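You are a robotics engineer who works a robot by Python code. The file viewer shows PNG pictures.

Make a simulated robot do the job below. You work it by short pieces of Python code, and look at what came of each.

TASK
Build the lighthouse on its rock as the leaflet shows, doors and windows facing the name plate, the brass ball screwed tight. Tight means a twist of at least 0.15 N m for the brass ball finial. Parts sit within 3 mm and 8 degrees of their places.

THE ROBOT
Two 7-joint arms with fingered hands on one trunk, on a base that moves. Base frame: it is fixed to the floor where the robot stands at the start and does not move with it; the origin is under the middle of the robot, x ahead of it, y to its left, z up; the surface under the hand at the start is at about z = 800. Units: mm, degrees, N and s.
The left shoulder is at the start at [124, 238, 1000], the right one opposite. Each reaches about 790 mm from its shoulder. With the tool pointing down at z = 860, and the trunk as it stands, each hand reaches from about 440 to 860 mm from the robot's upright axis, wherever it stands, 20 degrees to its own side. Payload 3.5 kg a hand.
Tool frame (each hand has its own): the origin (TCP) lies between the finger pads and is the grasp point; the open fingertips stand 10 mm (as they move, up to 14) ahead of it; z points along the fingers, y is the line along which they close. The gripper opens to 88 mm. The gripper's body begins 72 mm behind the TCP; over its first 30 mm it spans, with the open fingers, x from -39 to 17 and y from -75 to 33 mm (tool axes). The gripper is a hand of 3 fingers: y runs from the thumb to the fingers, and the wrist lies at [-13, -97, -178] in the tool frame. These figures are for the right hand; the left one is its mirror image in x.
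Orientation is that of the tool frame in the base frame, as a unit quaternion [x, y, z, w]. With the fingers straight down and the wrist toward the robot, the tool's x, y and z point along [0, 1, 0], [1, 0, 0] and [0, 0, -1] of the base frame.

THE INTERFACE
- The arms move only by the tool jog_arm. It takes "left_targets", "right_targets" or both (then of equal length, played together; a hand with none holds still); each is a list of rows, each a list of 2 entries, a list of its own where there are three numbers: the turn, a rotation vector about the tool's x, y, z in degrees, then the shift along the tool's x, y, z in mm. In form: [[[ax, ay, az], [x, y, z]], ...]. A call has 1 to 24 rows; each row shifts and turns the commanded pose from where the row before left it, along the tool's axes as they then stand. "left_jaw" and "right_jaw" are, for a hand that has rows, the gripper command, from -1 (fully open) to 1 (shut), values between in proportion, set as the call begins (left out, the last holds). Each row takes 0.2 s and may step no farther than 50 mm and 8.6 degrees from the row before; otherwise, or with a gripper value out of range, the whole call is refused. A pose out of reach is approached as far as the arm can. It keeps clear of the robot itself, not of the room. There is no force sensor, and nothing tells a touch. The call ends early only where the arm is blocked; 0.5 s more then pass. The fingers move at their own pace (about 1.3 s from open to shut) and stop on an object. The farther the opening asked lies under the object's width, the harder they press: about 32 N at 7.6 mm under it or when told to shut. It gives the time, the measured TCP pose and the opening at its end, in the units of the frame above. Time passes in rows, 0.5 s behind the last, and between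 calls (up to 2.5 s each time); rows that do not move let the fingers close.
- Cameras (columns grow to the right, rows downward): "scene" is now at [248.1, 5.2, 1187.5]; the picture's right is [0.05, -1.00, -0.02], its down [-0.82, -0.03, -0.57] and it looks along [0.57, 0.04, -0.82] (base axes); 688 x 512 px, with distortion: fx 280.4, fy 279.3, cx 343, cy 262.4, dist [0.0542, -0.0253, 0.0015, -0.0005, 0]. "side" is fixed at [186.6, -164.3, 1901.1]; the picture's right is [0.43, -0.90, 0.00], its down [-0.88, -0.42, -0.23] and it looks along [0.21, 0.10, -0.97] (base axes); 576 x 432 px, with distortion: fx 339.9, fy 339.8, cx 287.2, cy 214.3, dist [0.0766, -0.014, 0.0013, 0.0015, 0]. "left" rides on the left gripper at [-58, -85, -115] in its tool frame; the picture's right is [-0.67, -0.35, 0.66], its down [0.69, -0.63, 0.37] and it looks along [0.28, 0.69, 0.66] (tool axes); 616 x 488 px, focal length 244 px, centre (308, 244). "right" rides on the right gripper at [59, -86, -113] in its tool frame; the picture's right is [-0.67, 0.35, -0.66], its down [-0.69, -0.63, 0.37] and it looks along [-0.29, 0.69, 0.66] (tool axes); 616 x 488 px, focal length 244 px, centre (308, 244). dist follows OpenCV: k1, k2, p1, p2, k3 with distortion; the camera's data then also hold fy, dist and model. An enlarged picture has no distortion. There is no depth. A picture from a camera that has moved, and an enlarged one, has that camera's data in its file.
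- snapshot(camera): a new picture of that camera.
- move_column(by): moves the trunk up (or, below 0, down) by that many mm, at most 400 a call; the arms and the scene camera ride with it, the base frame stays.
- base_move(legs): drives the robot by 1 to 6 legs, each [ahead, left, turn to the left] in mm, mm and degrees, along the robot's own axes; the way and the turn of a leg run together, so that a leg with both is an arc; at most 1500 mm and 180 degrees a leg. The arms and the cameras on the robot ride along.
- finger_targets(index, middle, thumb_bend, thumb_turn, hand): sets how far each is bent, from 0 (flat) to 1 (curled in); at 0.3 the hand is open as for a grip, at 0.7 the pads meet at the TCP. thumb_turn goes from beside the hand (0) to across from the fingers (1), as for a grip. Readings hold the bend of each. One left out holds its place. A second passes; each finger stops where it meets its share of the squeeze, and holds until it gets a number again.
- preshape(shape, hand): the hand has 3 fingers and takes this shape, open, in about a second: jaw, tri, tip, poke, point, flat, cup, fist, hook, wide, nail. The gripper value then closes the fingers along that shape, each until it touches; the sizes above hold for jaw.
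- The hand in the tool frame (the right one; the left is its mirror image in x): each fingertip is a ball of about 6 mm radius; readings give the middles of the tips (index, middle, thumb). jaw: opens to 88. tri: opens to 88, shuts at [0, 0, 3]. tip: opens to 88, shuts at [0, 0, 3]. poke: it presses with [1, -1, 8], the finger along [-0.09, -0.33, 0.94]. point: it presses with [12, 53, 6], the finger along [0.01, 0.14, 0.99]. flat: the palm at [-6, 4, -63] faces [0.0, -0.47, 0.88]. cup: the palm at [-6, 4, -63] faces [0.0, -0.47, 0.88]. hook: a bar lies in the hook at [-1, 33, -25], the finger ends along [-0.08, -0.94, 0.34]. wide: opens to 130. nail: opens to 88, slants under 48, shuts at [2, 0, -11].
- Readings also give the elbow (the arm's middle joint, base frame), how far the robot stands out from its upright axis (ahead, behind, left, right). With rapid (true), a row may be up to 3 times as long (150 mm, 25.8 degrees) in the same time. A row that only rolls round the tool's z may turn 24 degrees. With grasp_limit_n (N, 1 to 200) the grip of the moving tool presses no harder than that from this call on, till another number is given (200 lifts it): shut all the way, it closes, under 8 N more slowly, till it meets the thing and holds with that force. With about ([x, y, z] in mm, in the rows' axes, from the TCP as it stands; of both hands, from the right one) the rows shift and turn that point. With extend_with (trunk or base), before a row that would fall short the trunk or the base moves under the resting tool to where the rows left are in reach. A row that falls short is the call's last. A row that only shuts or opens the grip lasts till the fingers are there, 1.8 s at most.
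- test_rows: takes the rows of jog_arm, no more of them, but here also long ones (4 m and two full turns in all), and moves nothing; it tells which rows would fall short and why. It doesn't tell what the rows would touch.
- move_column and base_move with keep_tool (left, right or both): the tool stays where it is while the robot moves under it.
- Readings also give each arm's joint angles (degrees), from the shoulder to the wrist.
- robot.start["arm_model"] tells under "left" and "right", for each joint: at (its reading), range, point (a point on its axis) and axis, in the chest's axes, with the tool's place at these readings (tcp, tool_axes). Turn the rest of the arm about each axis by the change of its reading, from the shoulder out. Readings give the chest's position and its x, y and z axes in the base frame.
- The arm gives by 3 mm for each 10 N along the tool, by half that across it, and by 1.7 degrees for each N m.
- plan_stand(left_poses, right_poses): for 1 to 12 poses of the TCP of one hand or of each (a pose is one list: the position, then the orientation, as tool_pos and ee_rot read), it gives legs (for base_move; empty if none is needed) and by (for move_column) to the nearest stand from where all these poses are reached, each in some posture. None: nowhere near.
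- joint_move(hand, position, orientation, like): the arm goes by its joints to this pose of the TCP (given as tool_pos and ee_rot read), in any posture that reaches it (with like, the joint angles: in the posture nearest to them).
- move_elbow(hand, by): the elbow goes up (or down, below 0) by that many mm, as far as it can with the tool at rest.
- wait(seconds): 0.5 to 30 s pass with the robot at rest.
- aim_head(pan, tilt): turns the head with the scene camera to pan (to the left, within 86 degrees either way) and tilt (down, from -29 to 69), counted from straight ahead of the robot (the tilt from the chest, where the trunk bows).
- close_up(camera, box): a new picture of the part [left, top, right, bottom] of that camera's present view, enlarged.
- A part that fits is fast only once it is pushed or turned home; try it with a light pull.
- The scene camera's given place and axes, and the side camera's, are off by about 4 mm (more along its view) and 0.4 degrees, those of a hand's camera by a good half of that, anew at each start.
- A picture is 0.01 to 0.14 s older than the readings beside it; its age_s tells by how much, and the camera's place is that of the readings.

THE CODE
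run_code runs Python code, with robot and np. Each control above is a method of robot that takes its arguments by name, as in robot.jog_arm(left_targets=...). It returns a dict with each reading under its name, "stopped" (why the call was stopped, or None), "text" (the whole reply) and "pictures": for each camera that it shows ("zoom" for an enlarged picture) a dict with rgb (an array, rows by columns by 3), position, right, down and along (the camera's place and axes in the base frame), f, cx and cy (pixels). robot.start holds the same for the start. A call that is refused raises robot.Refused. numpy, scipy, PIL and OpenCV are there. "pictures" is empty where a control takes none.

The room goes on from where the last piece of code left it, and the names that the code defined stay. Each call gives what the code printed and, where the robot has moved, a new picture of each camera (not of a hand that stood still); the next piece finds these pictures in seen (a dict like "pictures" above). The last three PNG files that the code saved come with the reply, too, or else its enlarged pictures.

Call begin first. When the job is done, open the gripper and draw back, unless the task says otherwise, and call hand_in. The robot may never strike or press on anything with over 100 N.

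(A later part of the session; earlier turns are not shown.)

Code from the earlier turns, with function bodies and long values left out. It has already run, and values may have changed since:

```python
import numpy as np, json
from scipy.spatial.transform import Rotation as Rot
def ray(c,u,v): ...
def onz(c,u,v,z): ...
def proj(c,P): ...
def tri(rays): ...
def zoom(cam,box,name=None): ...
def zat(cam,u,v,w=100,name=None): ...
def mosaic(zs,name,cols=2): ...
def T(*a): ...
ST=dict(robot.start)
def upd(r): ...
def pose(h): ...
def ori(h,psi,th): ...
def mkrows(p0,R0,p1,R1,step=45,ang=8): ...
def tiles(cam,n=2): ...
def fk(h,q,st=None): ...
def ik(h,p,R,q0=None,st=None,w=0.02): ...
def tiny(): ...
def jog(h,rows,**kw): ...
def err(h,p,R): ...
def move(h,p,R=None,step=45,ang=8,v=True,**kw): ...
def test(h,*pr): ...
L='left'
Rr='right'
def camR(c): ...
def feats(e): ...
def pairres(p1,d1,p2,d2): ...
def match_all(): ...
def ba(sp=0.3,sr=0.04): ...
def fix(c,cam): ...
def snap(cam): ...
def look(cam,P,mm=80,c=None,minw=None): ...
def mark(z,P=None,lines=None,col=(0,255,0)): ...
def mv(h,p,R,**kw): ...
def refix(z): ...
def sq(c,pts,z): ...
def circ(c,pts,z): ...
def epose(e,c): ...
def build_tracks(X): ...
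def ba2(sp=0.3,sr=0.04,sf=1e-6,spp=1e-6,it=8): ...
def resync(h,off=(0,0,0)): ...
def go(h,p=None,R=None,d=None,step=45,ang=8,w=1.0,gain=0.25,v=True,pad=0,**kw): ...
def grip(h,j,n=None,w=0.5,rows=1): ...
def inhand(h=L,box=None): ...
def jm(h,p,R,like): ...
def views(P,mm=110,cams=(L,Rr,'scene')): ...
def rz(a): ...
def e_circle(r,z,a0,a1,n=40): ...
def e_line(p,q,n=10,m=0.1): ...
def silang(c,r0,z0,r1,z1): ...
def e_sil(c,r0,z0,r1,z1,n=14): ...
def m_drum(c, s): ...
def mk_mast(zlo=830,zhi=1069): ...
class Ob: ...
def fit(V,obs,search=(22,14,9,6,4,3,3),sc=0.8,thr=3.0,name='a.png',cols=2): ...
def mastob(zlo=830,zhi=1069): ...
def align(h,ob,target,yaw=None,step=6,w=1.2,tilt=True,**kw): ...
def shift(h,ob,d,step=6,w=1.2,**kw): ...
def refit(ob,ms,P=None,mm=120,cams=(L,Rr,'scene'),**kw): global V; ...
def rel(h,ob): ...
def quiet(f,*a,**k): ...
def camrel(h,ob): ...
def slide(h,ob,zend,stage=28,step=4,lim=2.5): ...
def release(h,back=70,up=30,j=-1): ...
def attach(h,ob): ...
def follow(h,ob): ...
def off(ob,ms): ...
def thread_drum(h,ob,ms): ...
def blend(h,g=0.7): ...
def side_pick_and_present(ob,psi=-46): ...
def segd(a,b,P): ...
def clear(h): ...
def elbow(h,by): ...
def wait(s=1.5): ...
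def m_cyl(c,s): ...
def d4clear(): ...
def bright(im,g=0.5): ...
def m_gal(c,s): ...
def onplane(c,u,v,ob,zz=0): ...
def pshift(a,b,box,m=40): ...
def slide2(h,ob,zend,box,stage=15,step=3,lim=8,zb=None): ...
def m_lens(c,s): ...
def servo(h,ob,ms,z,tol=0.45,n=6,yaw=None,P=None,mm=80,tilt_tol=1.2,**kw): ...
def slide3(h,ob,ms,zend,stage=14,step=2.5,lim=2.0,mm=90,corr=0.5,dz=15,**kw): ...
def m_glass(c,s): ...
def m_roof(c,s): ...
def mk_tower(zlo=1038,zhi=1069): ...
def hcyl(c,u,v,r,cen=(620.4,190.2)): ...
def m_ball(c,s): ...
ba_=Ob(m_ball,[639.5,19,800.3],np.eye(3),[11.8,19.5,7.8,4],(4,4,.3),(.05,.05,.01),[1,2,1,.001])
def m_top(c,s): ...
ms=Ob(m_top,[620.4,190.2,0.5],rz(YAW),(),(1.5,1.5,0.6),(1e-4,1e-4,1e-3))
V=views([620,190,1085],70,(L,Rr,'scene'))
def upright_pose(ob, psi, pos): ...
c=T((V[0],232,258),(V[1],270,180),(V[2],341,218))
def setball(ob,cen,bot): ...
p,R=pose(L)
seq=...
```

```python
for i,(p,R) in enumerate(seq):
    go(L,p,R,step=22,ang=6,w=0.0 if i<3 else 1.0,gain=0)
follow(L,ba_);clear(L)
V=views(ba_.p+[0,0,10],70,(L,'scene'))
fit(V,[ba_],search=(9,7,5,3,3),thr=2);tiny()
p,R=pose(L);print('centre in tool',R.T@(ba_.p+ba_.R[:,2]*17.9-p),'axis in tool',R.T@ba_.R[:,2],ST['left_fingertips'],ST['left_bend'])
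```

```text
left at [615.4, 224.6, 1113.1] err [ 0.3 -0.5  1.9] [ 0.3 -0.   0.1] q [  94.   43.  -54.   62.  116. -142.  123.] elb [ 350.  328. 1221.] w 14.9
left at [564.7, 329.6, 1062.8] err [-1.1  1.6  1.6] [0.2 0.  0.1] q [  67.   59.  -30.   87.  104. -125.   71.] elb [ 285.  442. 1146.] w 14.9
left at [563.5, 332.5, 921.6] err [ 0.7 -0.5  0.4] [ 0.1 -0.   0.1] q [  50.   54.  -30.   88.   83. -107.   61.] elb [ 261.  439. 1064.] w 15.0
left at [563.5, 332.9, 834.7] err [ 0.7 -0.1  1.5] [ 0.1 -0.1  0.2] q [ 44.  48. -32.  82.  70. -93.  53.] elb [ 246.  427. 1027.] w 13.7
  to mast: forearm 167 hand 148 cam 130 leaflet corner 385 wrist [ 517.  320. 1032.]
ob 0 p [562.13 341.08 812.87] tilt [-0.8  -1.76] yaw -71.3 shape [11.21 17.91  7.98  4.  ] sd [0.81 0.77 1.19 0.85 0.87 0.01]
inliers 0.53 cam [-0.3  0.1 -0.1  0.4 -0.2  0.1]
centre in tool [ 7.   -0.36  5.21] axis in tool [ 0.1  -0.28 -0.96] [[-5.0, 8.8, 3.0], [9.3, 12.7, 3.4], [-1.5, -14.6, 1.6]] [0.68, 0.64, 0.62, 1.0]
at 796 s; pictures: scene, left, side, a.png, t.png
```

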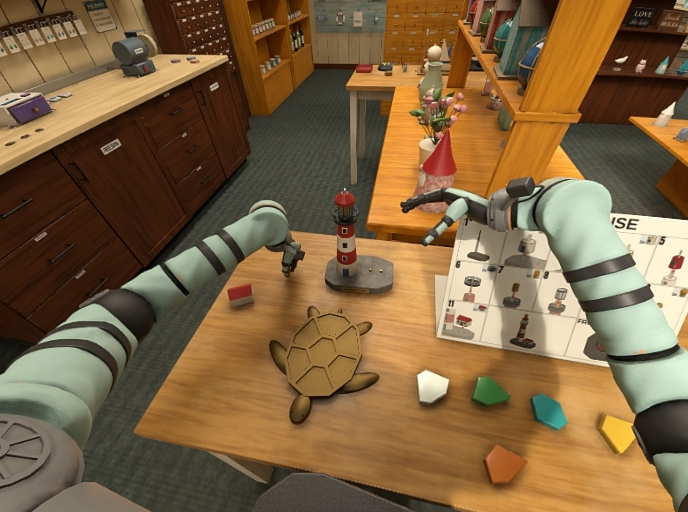

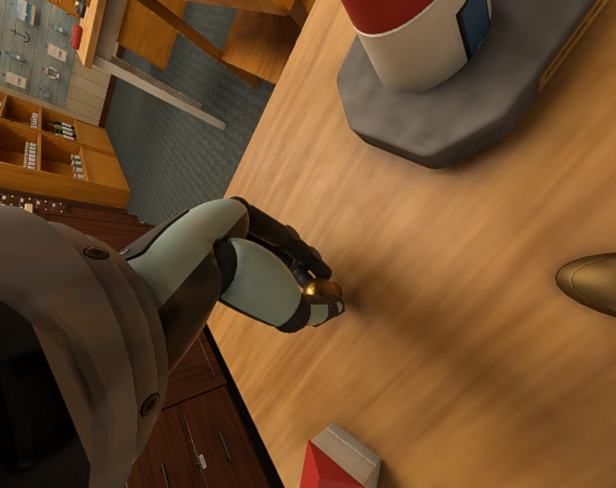

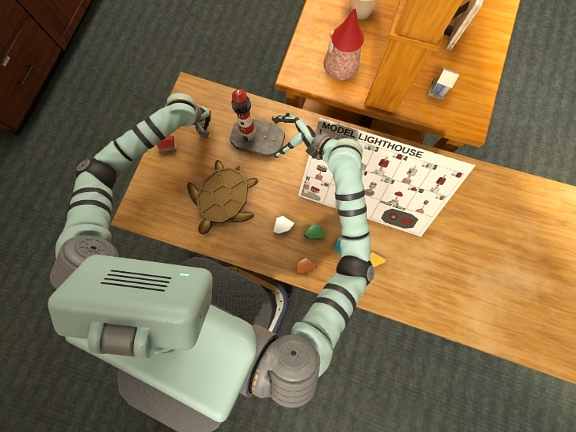

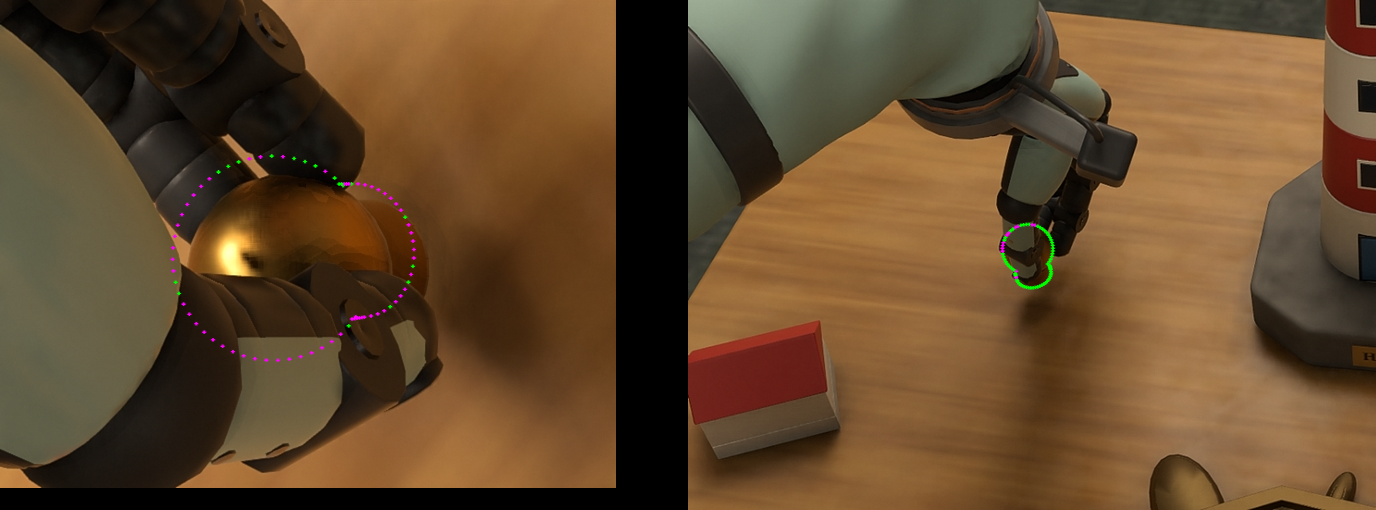

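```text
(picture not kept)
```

```python
go(L,d=[0,0,-9],step=4,w=0.5,gain=0)
z1=inhand(L)
go(L,d=[0,0,-3.5],step=1.5,w=0.8,gain=0)
z2=inhand(L);z3=look('scene',[562,340,812],60)
mosaic([z1,z2,z3],'a.png');tiny()
```

```text
left at [564.3, 332.9, 825.9] err [ 1.5 -0.1  1.7] [ 0.  -0.1  0.3] q [ 44.  48. -32.  81.  69. -92.  53.] elb [ 246.  426. 1025.] w 13.7
left at [563.0, 331.9, 822.5] err [ 0.2 -1.1  1.8] [ 0.1 -0.1  0.3] q [ 44.  47. -33.  80.  69. -91.  52.] elb [ 246.  422. 1024.] w 13.7
at 800 s; pictures: scene, left, side, a.png, t.png
```

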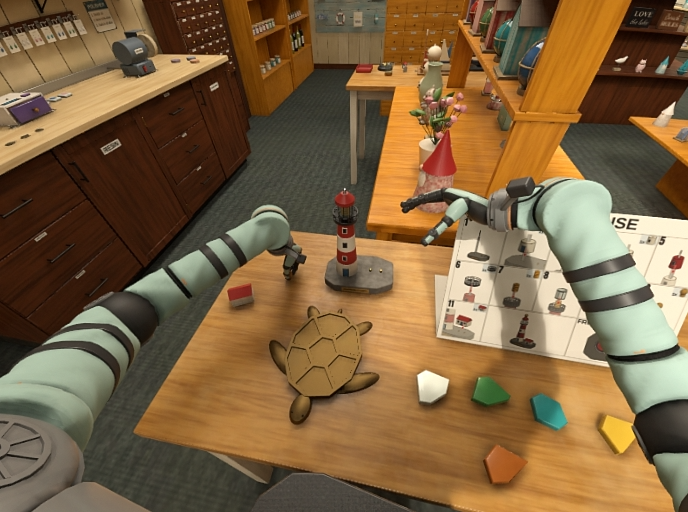

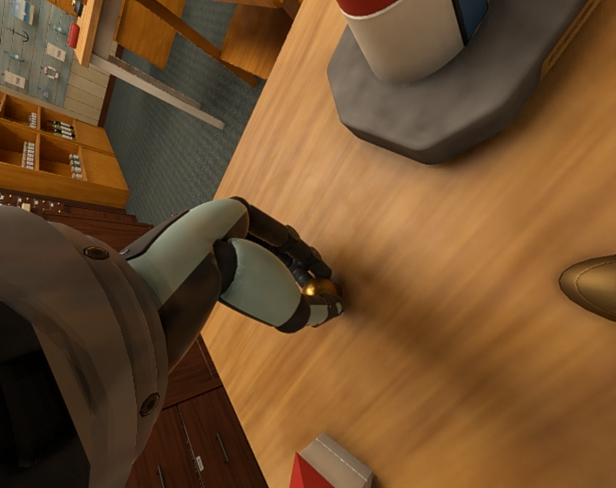

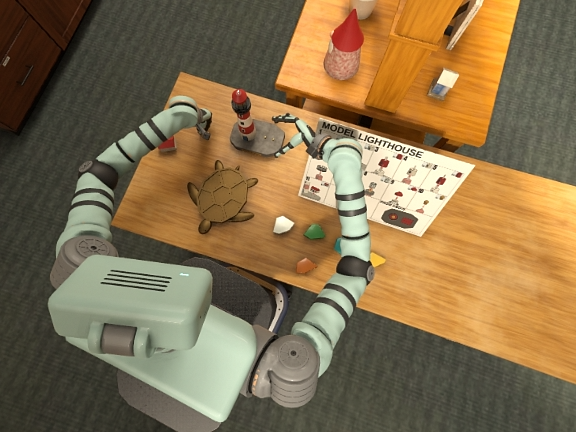

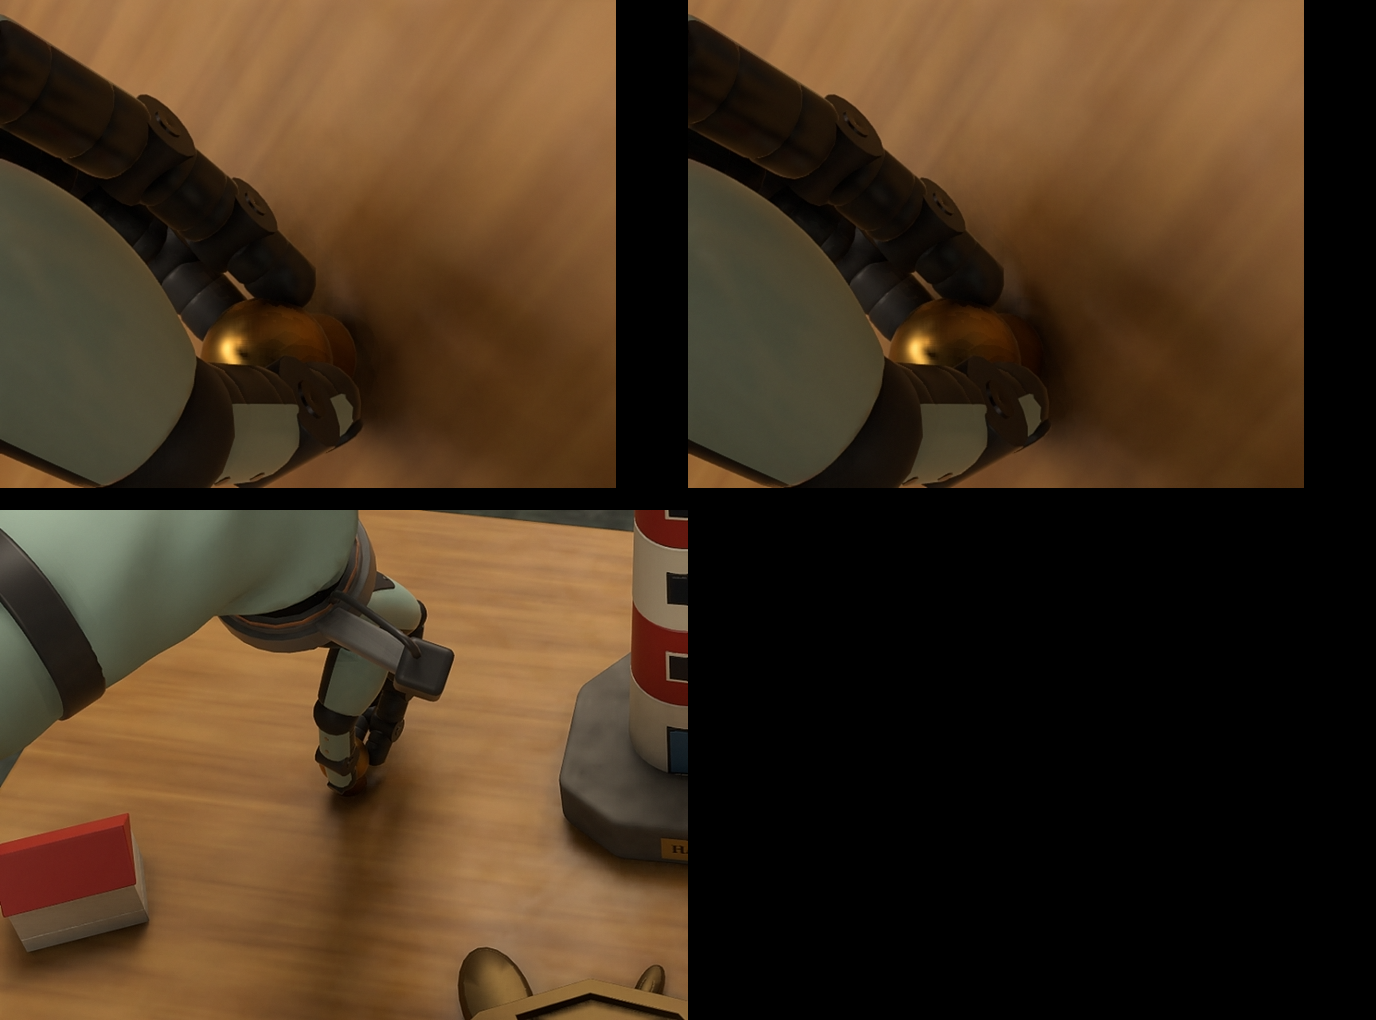

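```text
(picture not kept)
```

```python
go(L,d=[0,0,-1.2],step=1.5,w=0.6,gain=0)
z1=inhand(L)
grip(L,0.27,w=0.6)
z2=inhand(L);print(ST['left_bend'])
mosaic([z1,z2],'a.png');tiny()
```

```text
left at [563.0, 332.4, 821.3] err [ 0.2 -0.6  1.8] [ 0.1 -0.1  0.3] q [ 44.  47. -33.  80.  69. -91.  52.] elb [ 246.  422. 1024.] w 13.7
grip 31.4 [[-5.4, 22.4, 3.1], [10.2, 21.9, 3.9], [0.4, -22.9, 1.4]] [563.0, 332.3, 821.4]
[0.56, 0.55, 0.55, 1.0]
at 803 s; pictures: scene, left, side, a.png, t.png
```

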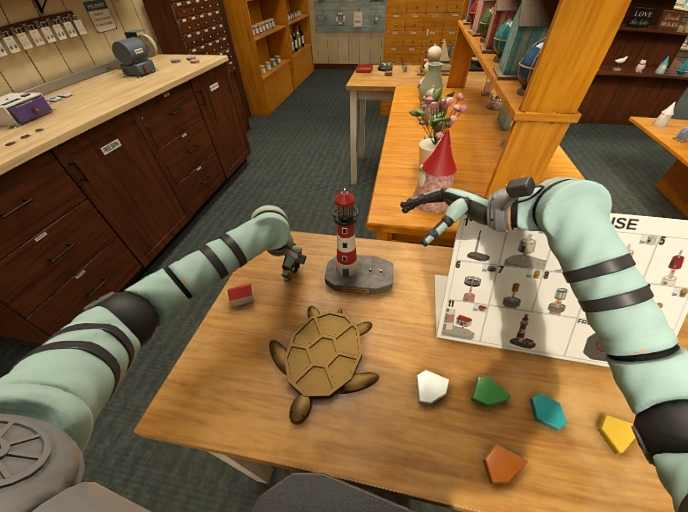

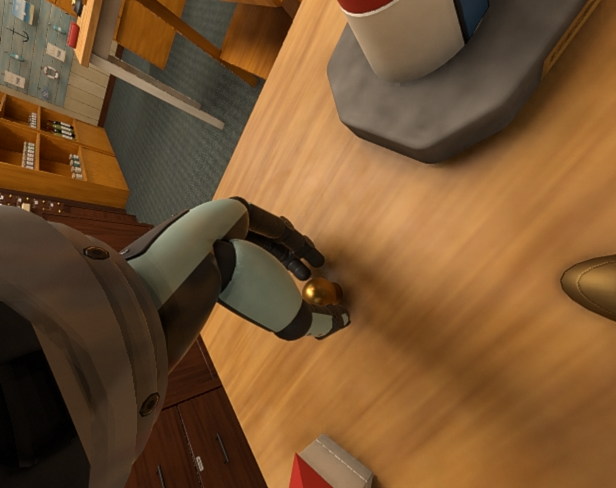

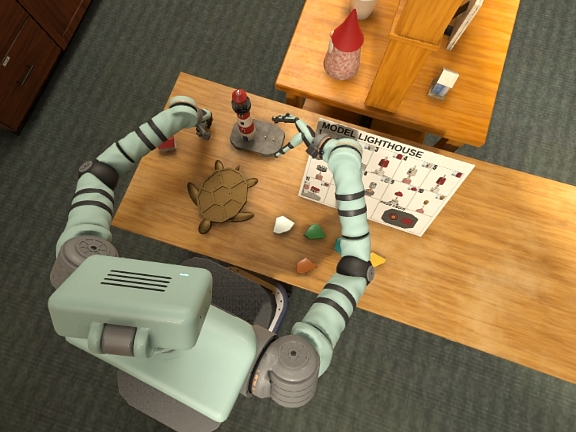

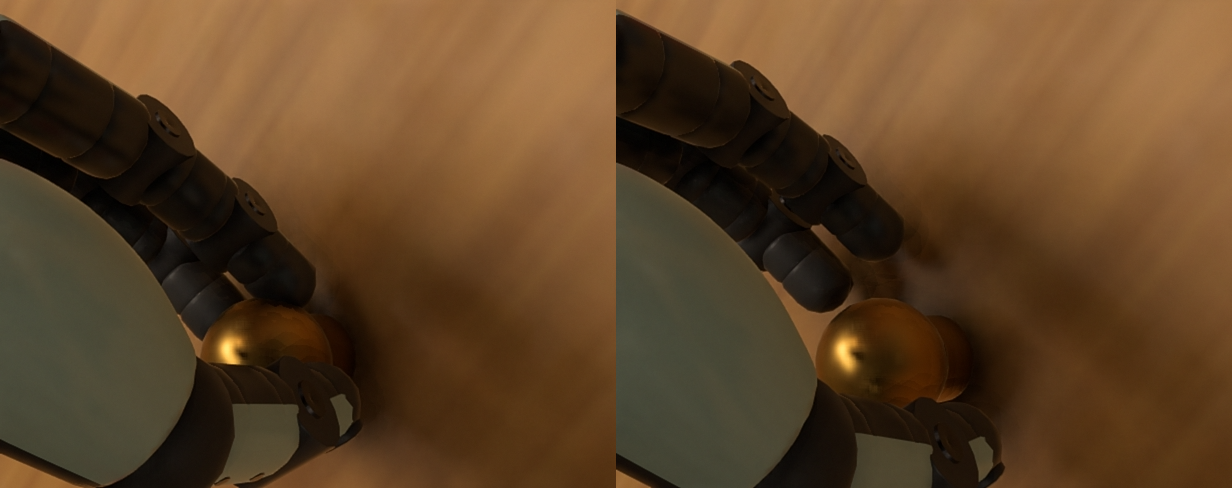

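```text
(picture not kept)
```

```python
go(L,d=[0,0,30],step=8,w=0.2,gain=0)
grip(L,0.05,w=0.1)
go(L,[562,338,850],ori(L,-100,90),step=10,w=1.2)
ba_.R=np.eye(3);ba_.p=np.array([562,341,800.3]);pr_save=ba_.pr.copy();ba_.pr[:6]=[3,3,0.5,0.01,0.01,0.01]
V=views(ba_.p+[0,0,12],70,(L,'scene'))
fit(V,[ba_],search=(30,22,14,9,5,3,3),thr=2);tiny()
```

```text
left at [562.5, 331.1, 851.4] err [-0.3 -1.9  1.9] [ 0.1 -0.1  0.3] q [ 45.  49. -32.  83.  73. -96.  55.] elb [ 248.  429. 1036.] w 31.4
grip 40.5 [[-4.8, 26.6, 2.9], [10.3, 27.2, 3.8], [0.5, -28.1, 1.9]] [562.5, 331.2, 851.3]
left at [563.9, 337.4, 852.8] err [ 1.9 -0.6  2.8] [ 0.1 -0.3  0. ] q [ 32.  53. -22.  92.  68. -71.  36.] elb [ 196.  458. 1013.] w 40.6
ob 0 p [561.76 339.75 800.24] tilt [-0. -0.] yaw -0.0 shape [11.22 17.9   7.95  4.  ] sd [0.66 0.6  0.44 0.01 0.01 0.01]
inliers 0.96 cam [-0.   0.5  0.3  0.  -0.4 -0.2]
at 808 s; pictures: scene, left, side, a.png, t.png
```

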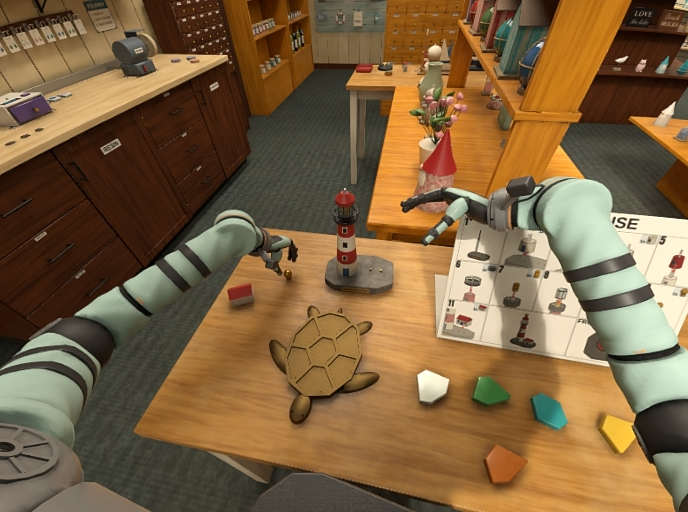

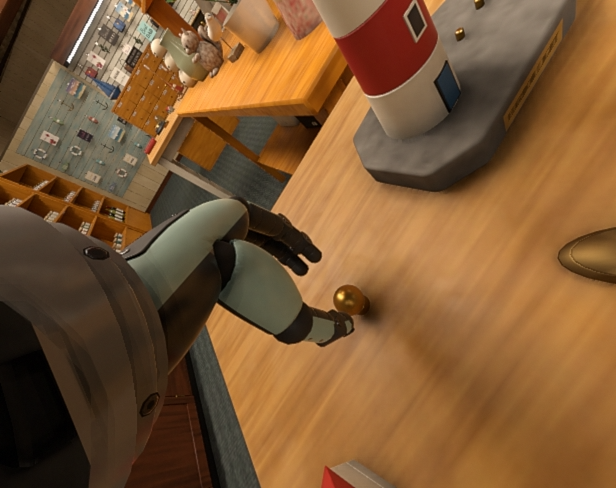

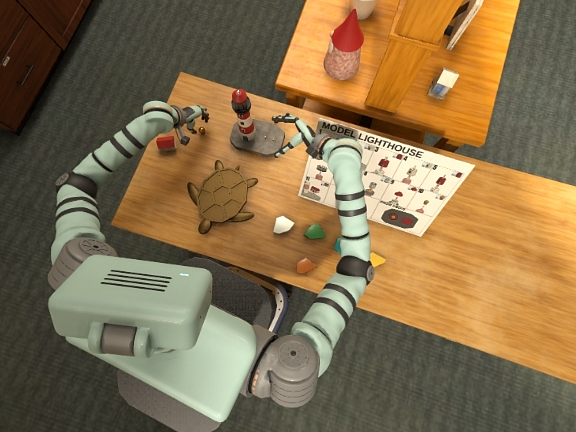

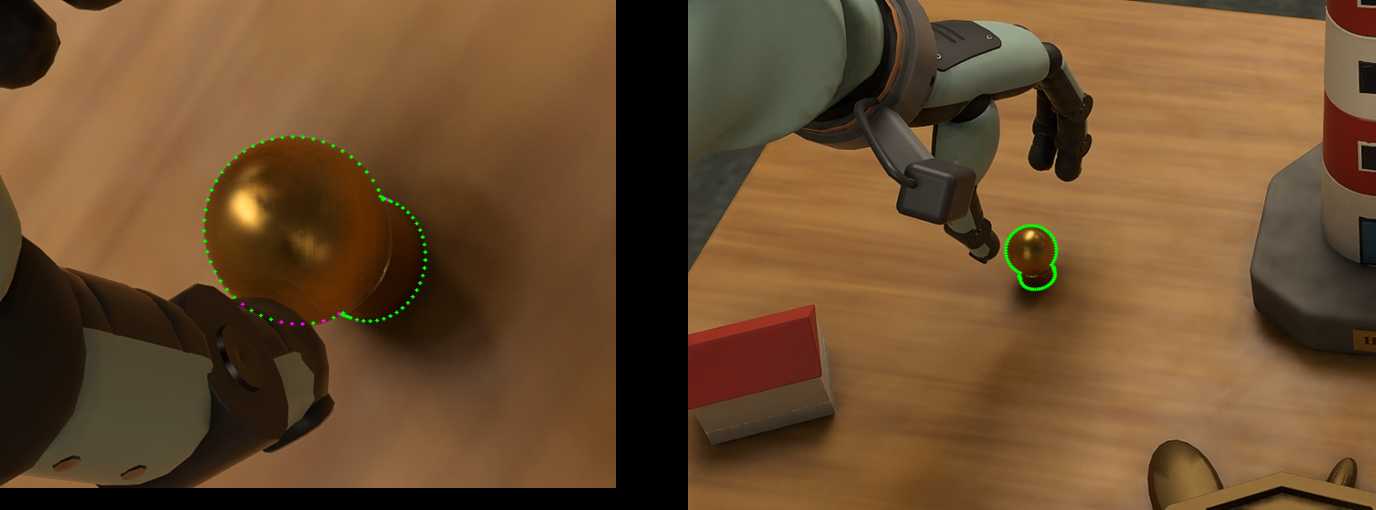

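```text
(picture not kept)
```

```python
R0=ori(L,-100,90);cen=ba_.p+[0,0,17.9];want=np.array([1.0,-1.0,2.5])
tgt=cen-R0@want
def goto_meas(h,tgt,step=6,w=1.0):
    return go(h,d=np.array(tgt)-pose(h)[0],step=step,w=w,gain=0)
goto_meas(L,tgt+[0,0,12]);goto_meas(L,tgt,step=4)
def ball_in_tool(cams=(L,'scene'),s=(14,9,5,3,3),free=False):
    global V
    V=views(ba_.p+[0,0,12],70,cams);fit(V,[ba_],search=s,thr=2,sc=0.8)
    p,R=pose(L);c=R.T@(ba_.p+ba_.R[:,2]*17.9-p);print('centre in tool',c,'axis in tool',R.T@ba_.R[:,2],ST['left_fingertips'],ST['left_bend']);return c
c=ball_in_tool(s=(22,14,9,5,3,3));tiny()
```

```text
left at [563.1, 340.0, 833.0] err [2.4 0.8 3.2] [ 0.1 -0.3  0. ] q [ 31.  52. -22.  90.  66. -68.  34.] elb [ 192.  455. 1007.] w 40.6
left at [559.9, 337.4, 820.6] err [-0.2 -0.4  3.1] [ 0.1 -0.3  0. ] q [ 30.  51. -23.  89.  64. -66.  33.] elb [ 190.  450. 1001.] w 40.6
ob 0 p [561.98 339.84 800.26] tilt [-0. -0.] yaw -0.0 shape [11.24 17.9   7.92  4.  ] sd [0.66 0.6  0.43 0.01 0.01 0.01]
inliers 0.97 cam [-0.2  0.3 -0.   0.1 -0.3 -0. ]
centre in tool [2.75 1.62 2.46] axis in tool [ 0.    0.01 -1.  ] [[-4.8, 26.6, 2.9], [10.3, 27.2, 3.8], [0.5, -28.1, 1.9]] [0.51, 0.51, 0.53, 1.0]
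at 812 s; pictures: scene, left, side, a.png, t.png
```

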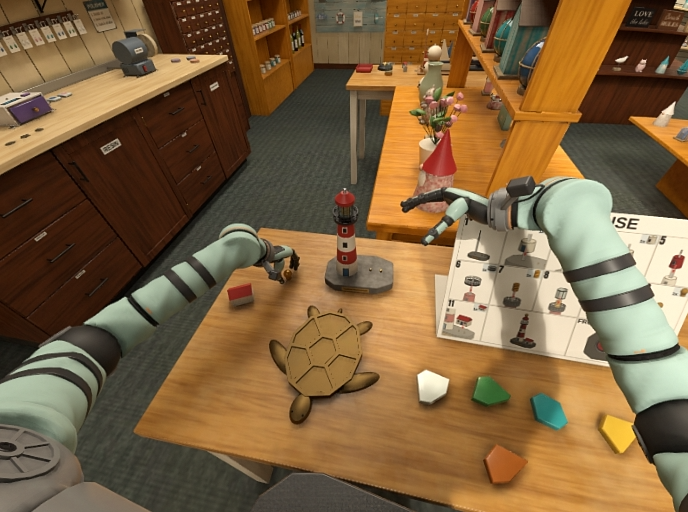

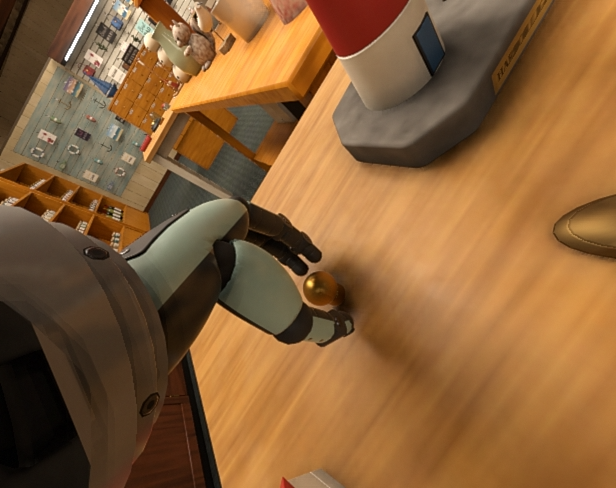

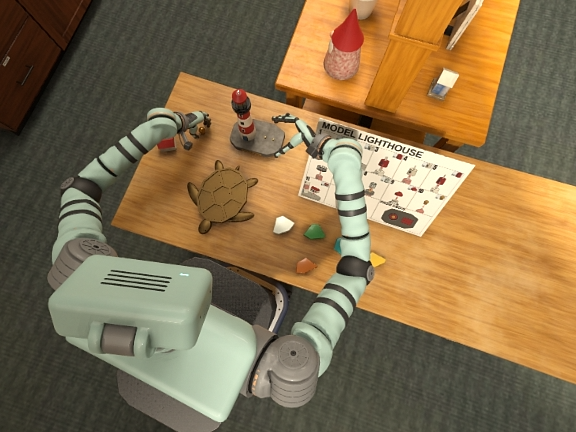

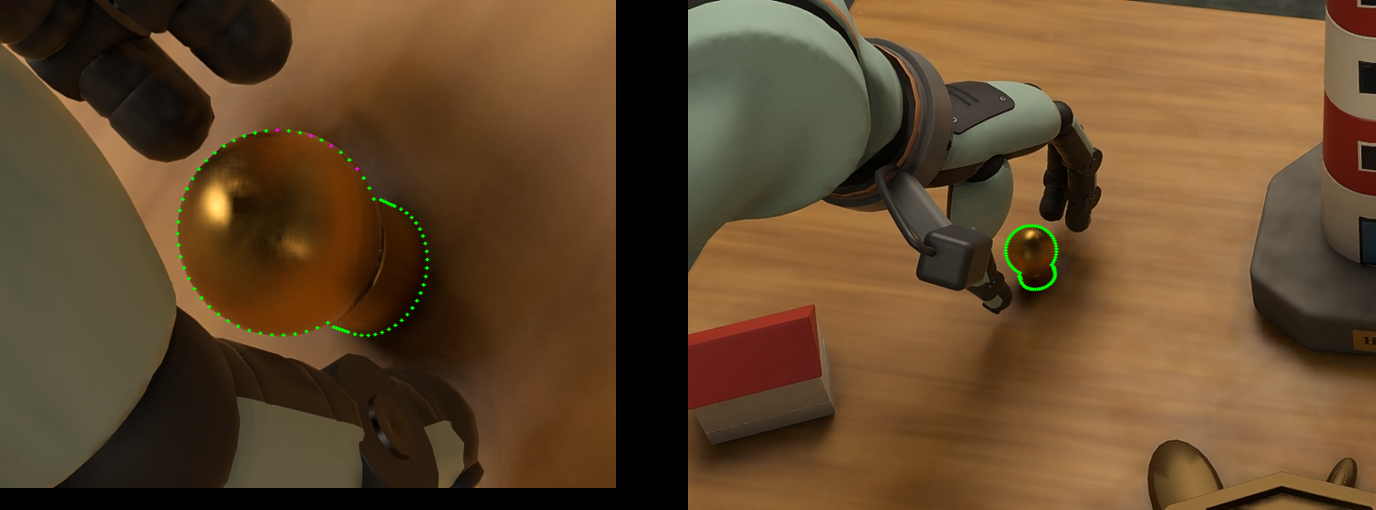

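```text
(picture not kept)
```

```python
go(L,d=R0@[1.2,2.2,0],step=2,w=0.6,gain=0)
def ft(i=None,m=None,t=None,w=0.0,h=L):
    kw={k:v for k,v in dict(index=i,middle=m,thumb_bend=t).items() if v is not None}
    r=upd(robot.finger_targets(hand=h,**kw))
    if w: wait(w)
    print('bend',ST[h+'_bend'],'tips',ST[h+'_fingertips'],'w',ST[h+'_gripper_width']);return r
r=ft(0.59,0.59,0.585,w=0.5);print(r['text'][:600])
c=ball_in_tool();tiny()
```

```text
left at [563.7, 338.8, 818.7] err [1.2 0.2 1.2] [ 0.1 -0.3  0. ] q [ 31.  51. -23.  88.  65. -66.  32.] elb [ 193.  454. 1000.] w 40.6
bend [0.59, 0.59, 0.58, 1.0] tips [[-4.7, 17.9, 3.2], [9.5, 18.0, 3.7], [-0.7, -20.4, 2.9]] w 23.5
time: 814.4
left_tool_pos: [563.7, 338.8, 818.7]
left_ee_rot: [0.766, 0.643, 0.003, 0.001]
left_gripper_width: 23.6
left_shape: fingers
left_bend: [0.59, 0.58, 0.57, 1.0]
left_fingertips: [[-4.7, 17.9, 3.2], [9.5, 18.5, 3.3], [-0.7, -20.4, 2.9]]
left_joint angles: [30.8, 50.7, -23.0, 88.0, 64.6, -66.3, 32.2]
left_elbow: [193.4, 454.2, 1000.2]
right_tool_pos: [543.6, 35.0, 1074.0]
right_ee_rot: [0.44, 0.736, 0.266, -0.44]
right_gripper_width: 83.3
right_shape: jaw
right_bend: [0.3, 0.3, 0.33, 0.97]
right_fingertips: [[5.2, 49.4, 1.9], [-10.1, 49.6, 4.1], [-0.1, -49.8, 0.9]]
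right_joint angles: 
ob 0 p [561.93 340.41 800.15] tilt [-0. -0.] yaw -0.0 shape [11.24 17.9   7.91  4.  ] sd [0.66 0.6  0.43 0.01 0.01 0.01]
inliers 0.77 cam [-0.  -0.2  0.2  0.   0.1  0. ]
centre in tool [ 1.28 -2.03  0.64] axis in tool [ 0.    0.01 -1.  ] [[-4.7, 17.9, 3.2], [9.5, 18.0, 3.7], [-0.7, -20.4, 2.9]] [0.59, 0.59, 0.58, 1.0]
at 815 s; pictures: scene, left, side, a.png, t.png
```

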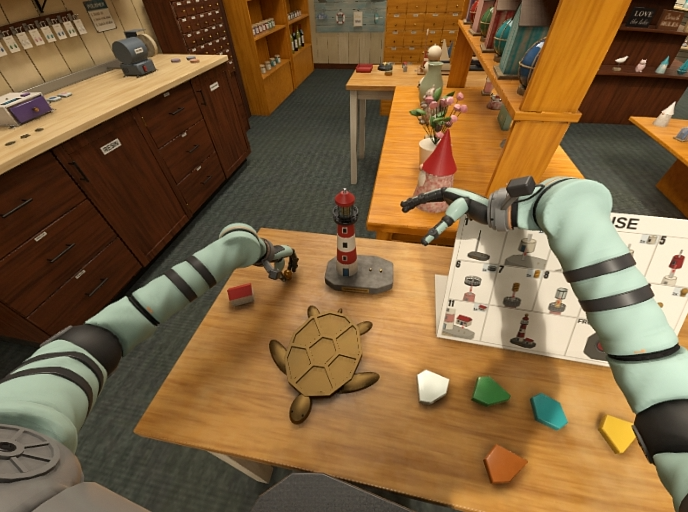

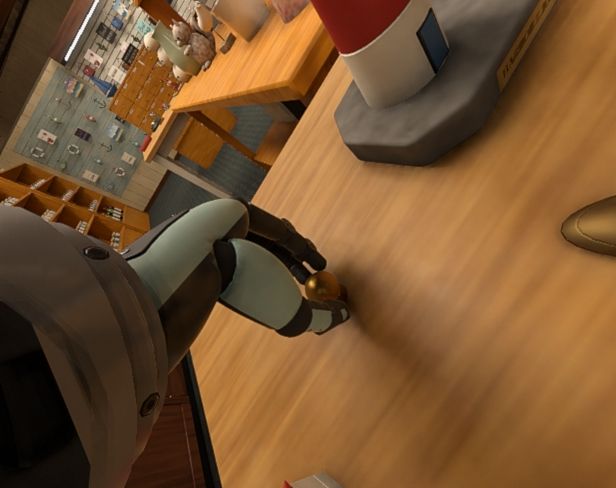

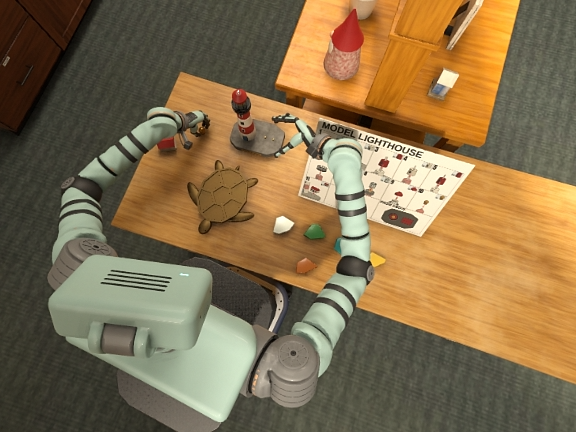

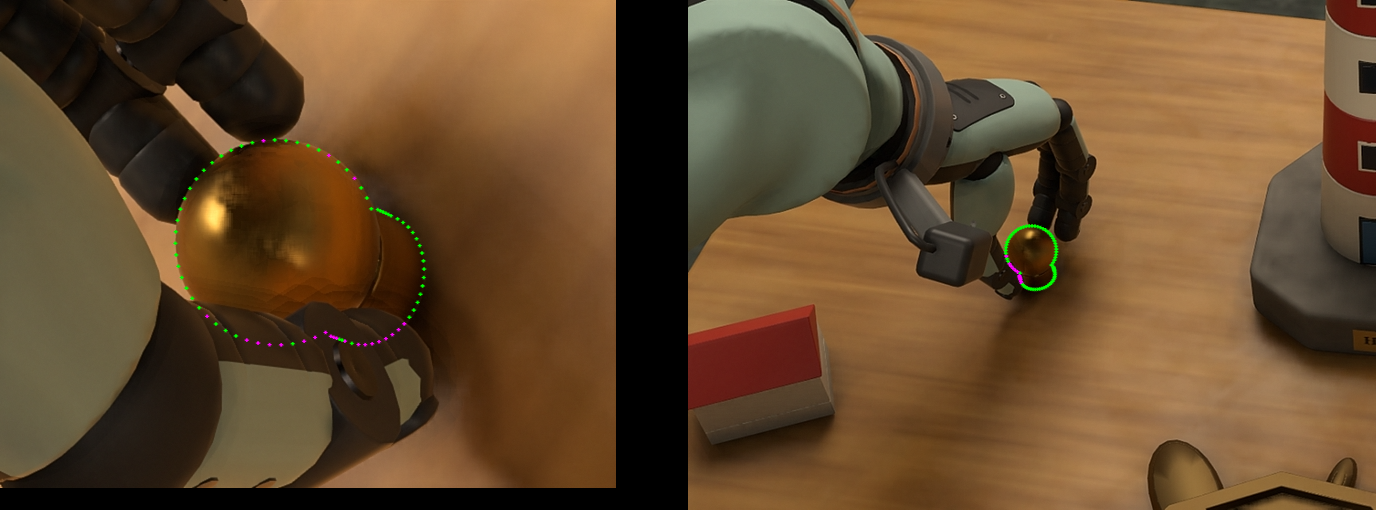

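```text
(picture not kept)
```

```python
Z=[inhand(L)]
ft(0.625,0.625,0.595,w=0.3);Z.append(inhand(L))
ft(0.645,0.645,0.61,w=0.3);Z.append(inhand(L))
ft(0.66,0.66,0.625,w=0.5);Z.append(inhand(L))
mosaic(Z,'b.png');c=ball_in_tool();tiny()
```

```text
bend [0.62, 0.62, 0.59, 1.0] tips [[-5.3, 14.5, 2.4], [8.7, 14.7, 3.8], [-1.0, -18.6, 3.1]] w 19.2
bend [0.68, 0.67, 0.6, 1.0] tips [[-5.2, 8.5, 2.8], [8.8, 9.9, 2.4], [0.3, -20.7, 3.6]] w 15.6
bend [0.62, 0.63, 0.63, 1.0] tips [[-5.5, 14.6, 2.9], [8.8, 14.0, 4.1], [-2.8, -12.6, 2.8]] w 13.2
ob 0 p [562.34 339.65 800.11] tilt [-0. -0.] yaw -0.0 shape [11.24 17.9   7.92  4.  ] sd [0.69 0.61 0.44 0.01 0.01 0.01]
inliers 0.54 cam [ 0.6 -0.6  0.2 -0.6  0.6 -0.1]
centre in tool [ 0.6  -1.49  0.48] axis in tool [ 0.    0.01 -1.  ] [[-5.5, 14.6, 2.9], [8.8, 14.0, 4.1], [-2.8, -12.6, 2.8]] [0.62, 0.63, 0.63, 1.0]
at 820 s; pictures: scene, left, side, b.png, a.png, t.png
```

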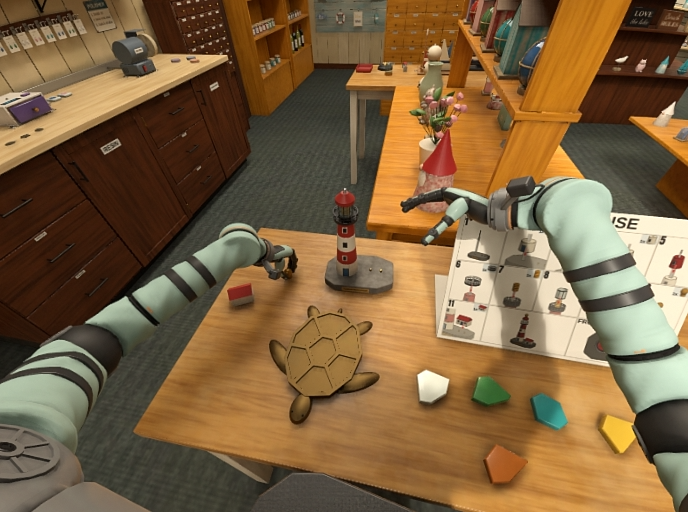

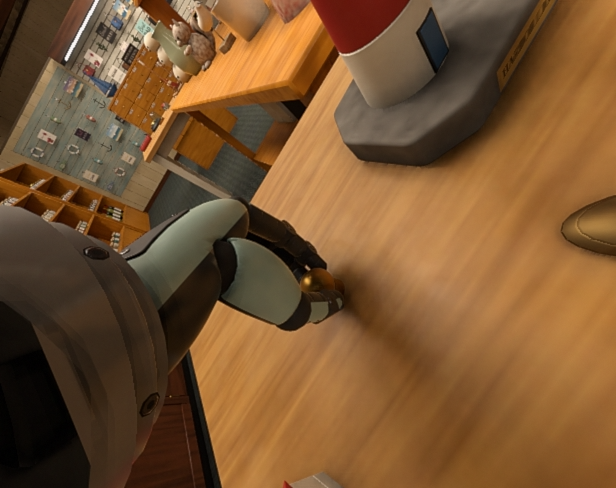

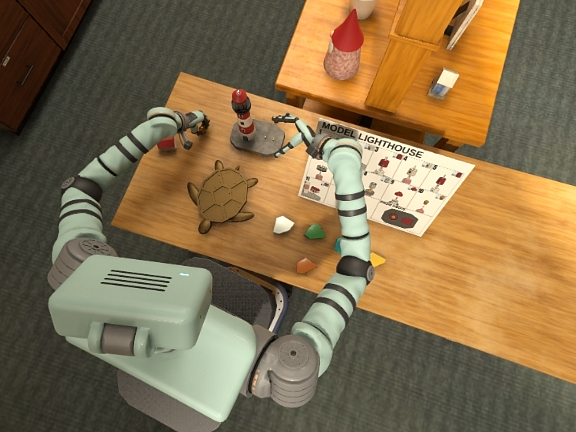

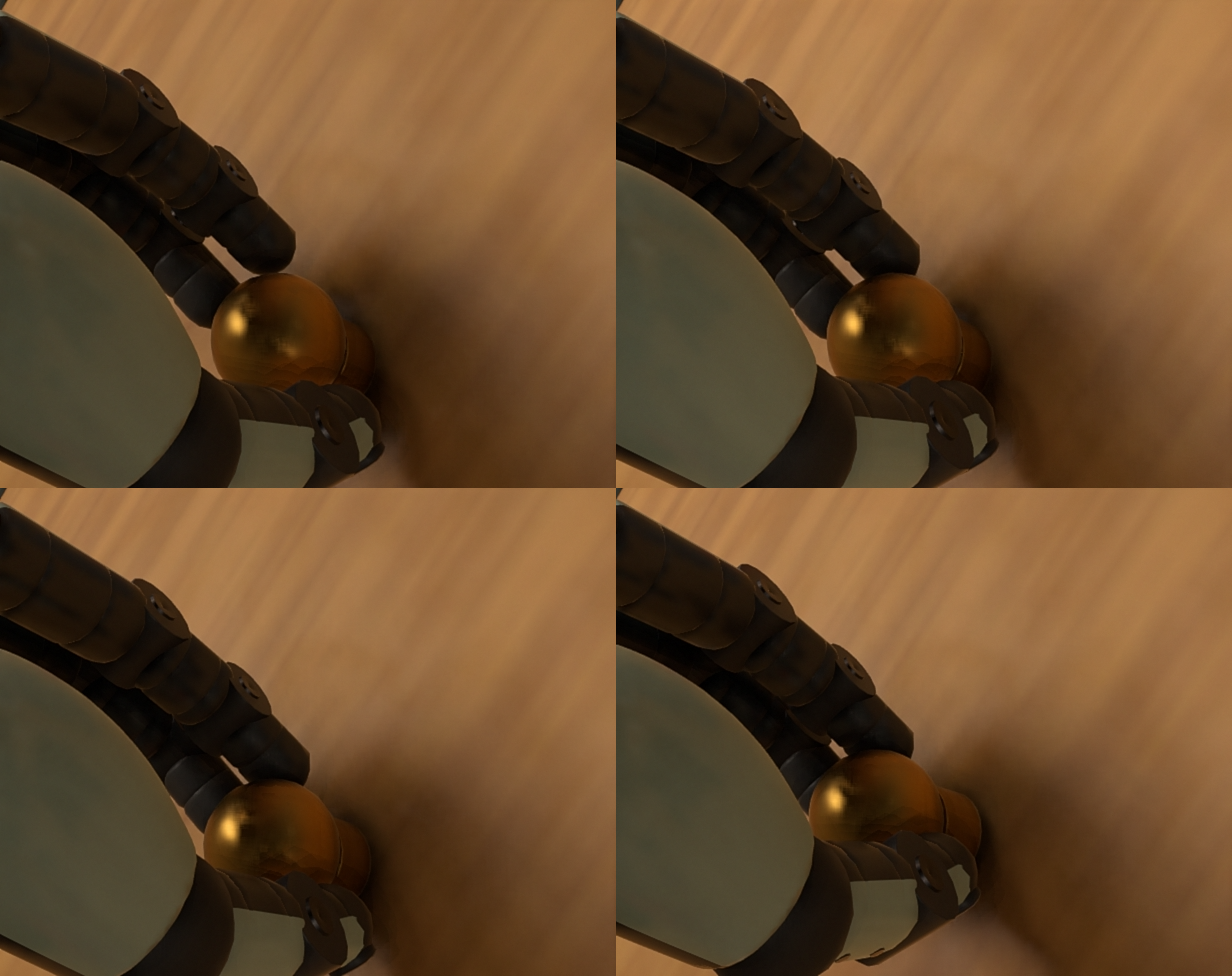

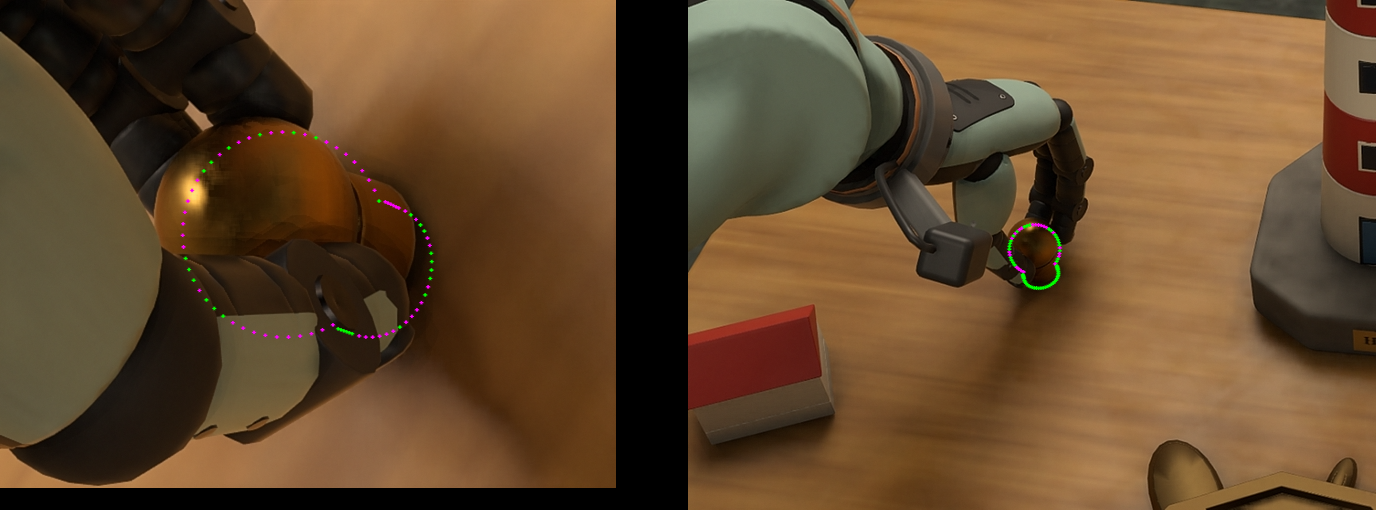

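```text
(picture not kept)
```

```python
ba_.pr[:6]=[3,3,3,8,8,0.01]
c,e=T((V[0],257,220),(V[1],349,243));print(c,e)
setball(ba_,c,c-[0.01,0,17.9])
fit(V,[ba_],search=(22,14,9,5,3,3),thr=2);tiny()
p,R=pose(L);print('centre in tool',R.T@(ba_.p+ba_.R[:,2]*17.9-p),'axis in tool',R.T@ba_.R[:,2],ST['left_fingertips'])
```

```text
[574.44 345.34 808.  ] [0.1 0.1]
ob 0 p [571.79 344.71 793.55] tilt [-2.49 -4.96] yaw -0.1 shape [11.24 17.9   7.92  4.  ] sd [1.07 0.8  1.52 0.63 1.4  0.01]
inliers 0.52 cam [-0.6  0.2 -0.8  0.8 -0.1  0.6]
centre in tool [5.54 6.41 7.19] axis in tool [-0.09 -0.02 -1.  ] [[-5.5, 14.6, 2.9], [8.8, 14.0, 4.1], [-2.8, -12.6, 2.8]]
at 820 s; pictures: a.png, t.png
```

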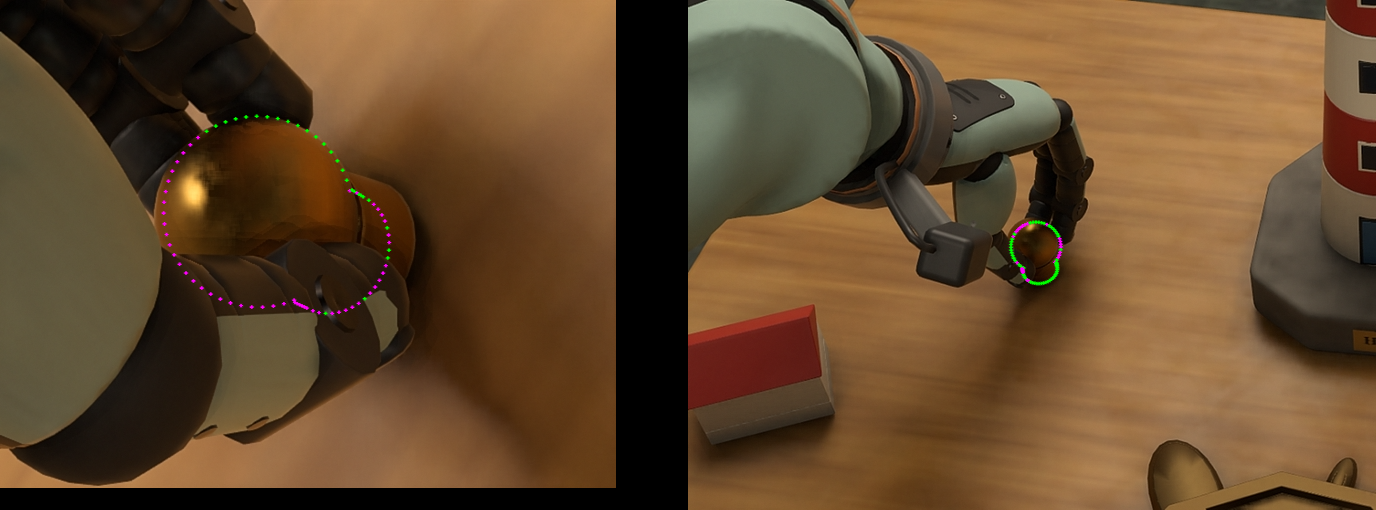

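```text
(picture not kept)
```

```python
c=onz(V[0],257,220,818.8);print(c)
setball(ba_,c,c-[0.01,0,17.9]);ba_.pr[:6]=[2,2,1,8,8,0.01]
fit(V,[ba_],search=(22,14,9,5,3,3),thr=2,name='b.png')
attach(L,ba_);p,R=pose(L);print('centre in tool',R.T@(ba_.p+ba_.R[:,2]*17.9-p),'axis in tool',R.T@ba_.R[:,2])
go(L,d=[0,0,15],step=4,w=1.5,gain=0);follow(L,ba_)
c=ball_in_tool(cams=(L,'scene',Rr));tiny()
```

```text
[565.12 341.35 818.8 ]
ob 0 p [563.52 338.91 800.59] tilt [5.   7.34] yaw -0.3 shape [11.23 17.9   7.94  4.  ] sd [0.67 0.6  0.69 0.56 1.03 0.01]
inliers 0.76 cam [-0.5  0.  -0.6  0.8  0.3  0.8]
centre in tool [2.6  0.94 0.24] axis in tool [ 0.14  0.07 -0.99]
left at [562.8, 338.8, 834.5] err [0.3 0.2 2. ] [ 0.1 -0.3  0. ] q [ 31.  52. -22.  90.  66. -68.  34.] elb [ 192.  454. 1008.] w 13.2
ob 0 p [564.7  339.07 816.68] tilt [2.76 6.39] yaw -0.3 shape [11.24 17.9   7.93  4.  ] sd [0.53 0.57 0.6  0.42 0.61 0.01]
inliers 0.83 cam [-0.4  0.1 -0.3  0.3 -0.2  0.1 -0.3  0.1  0.1]
centre in tool [2.71 2.33 0.07] axis in tool [ 0.12  0.03 -0.99] [[-5.5, 14.6, 2.9], [8.8, 14.0, 4.1], [-2.8, -12.6, 2.8]] [0.62, 0.63, 0.63, 1.0]
at 822 s; pictures: scene, left, side, b.png, a.png, t.png
```

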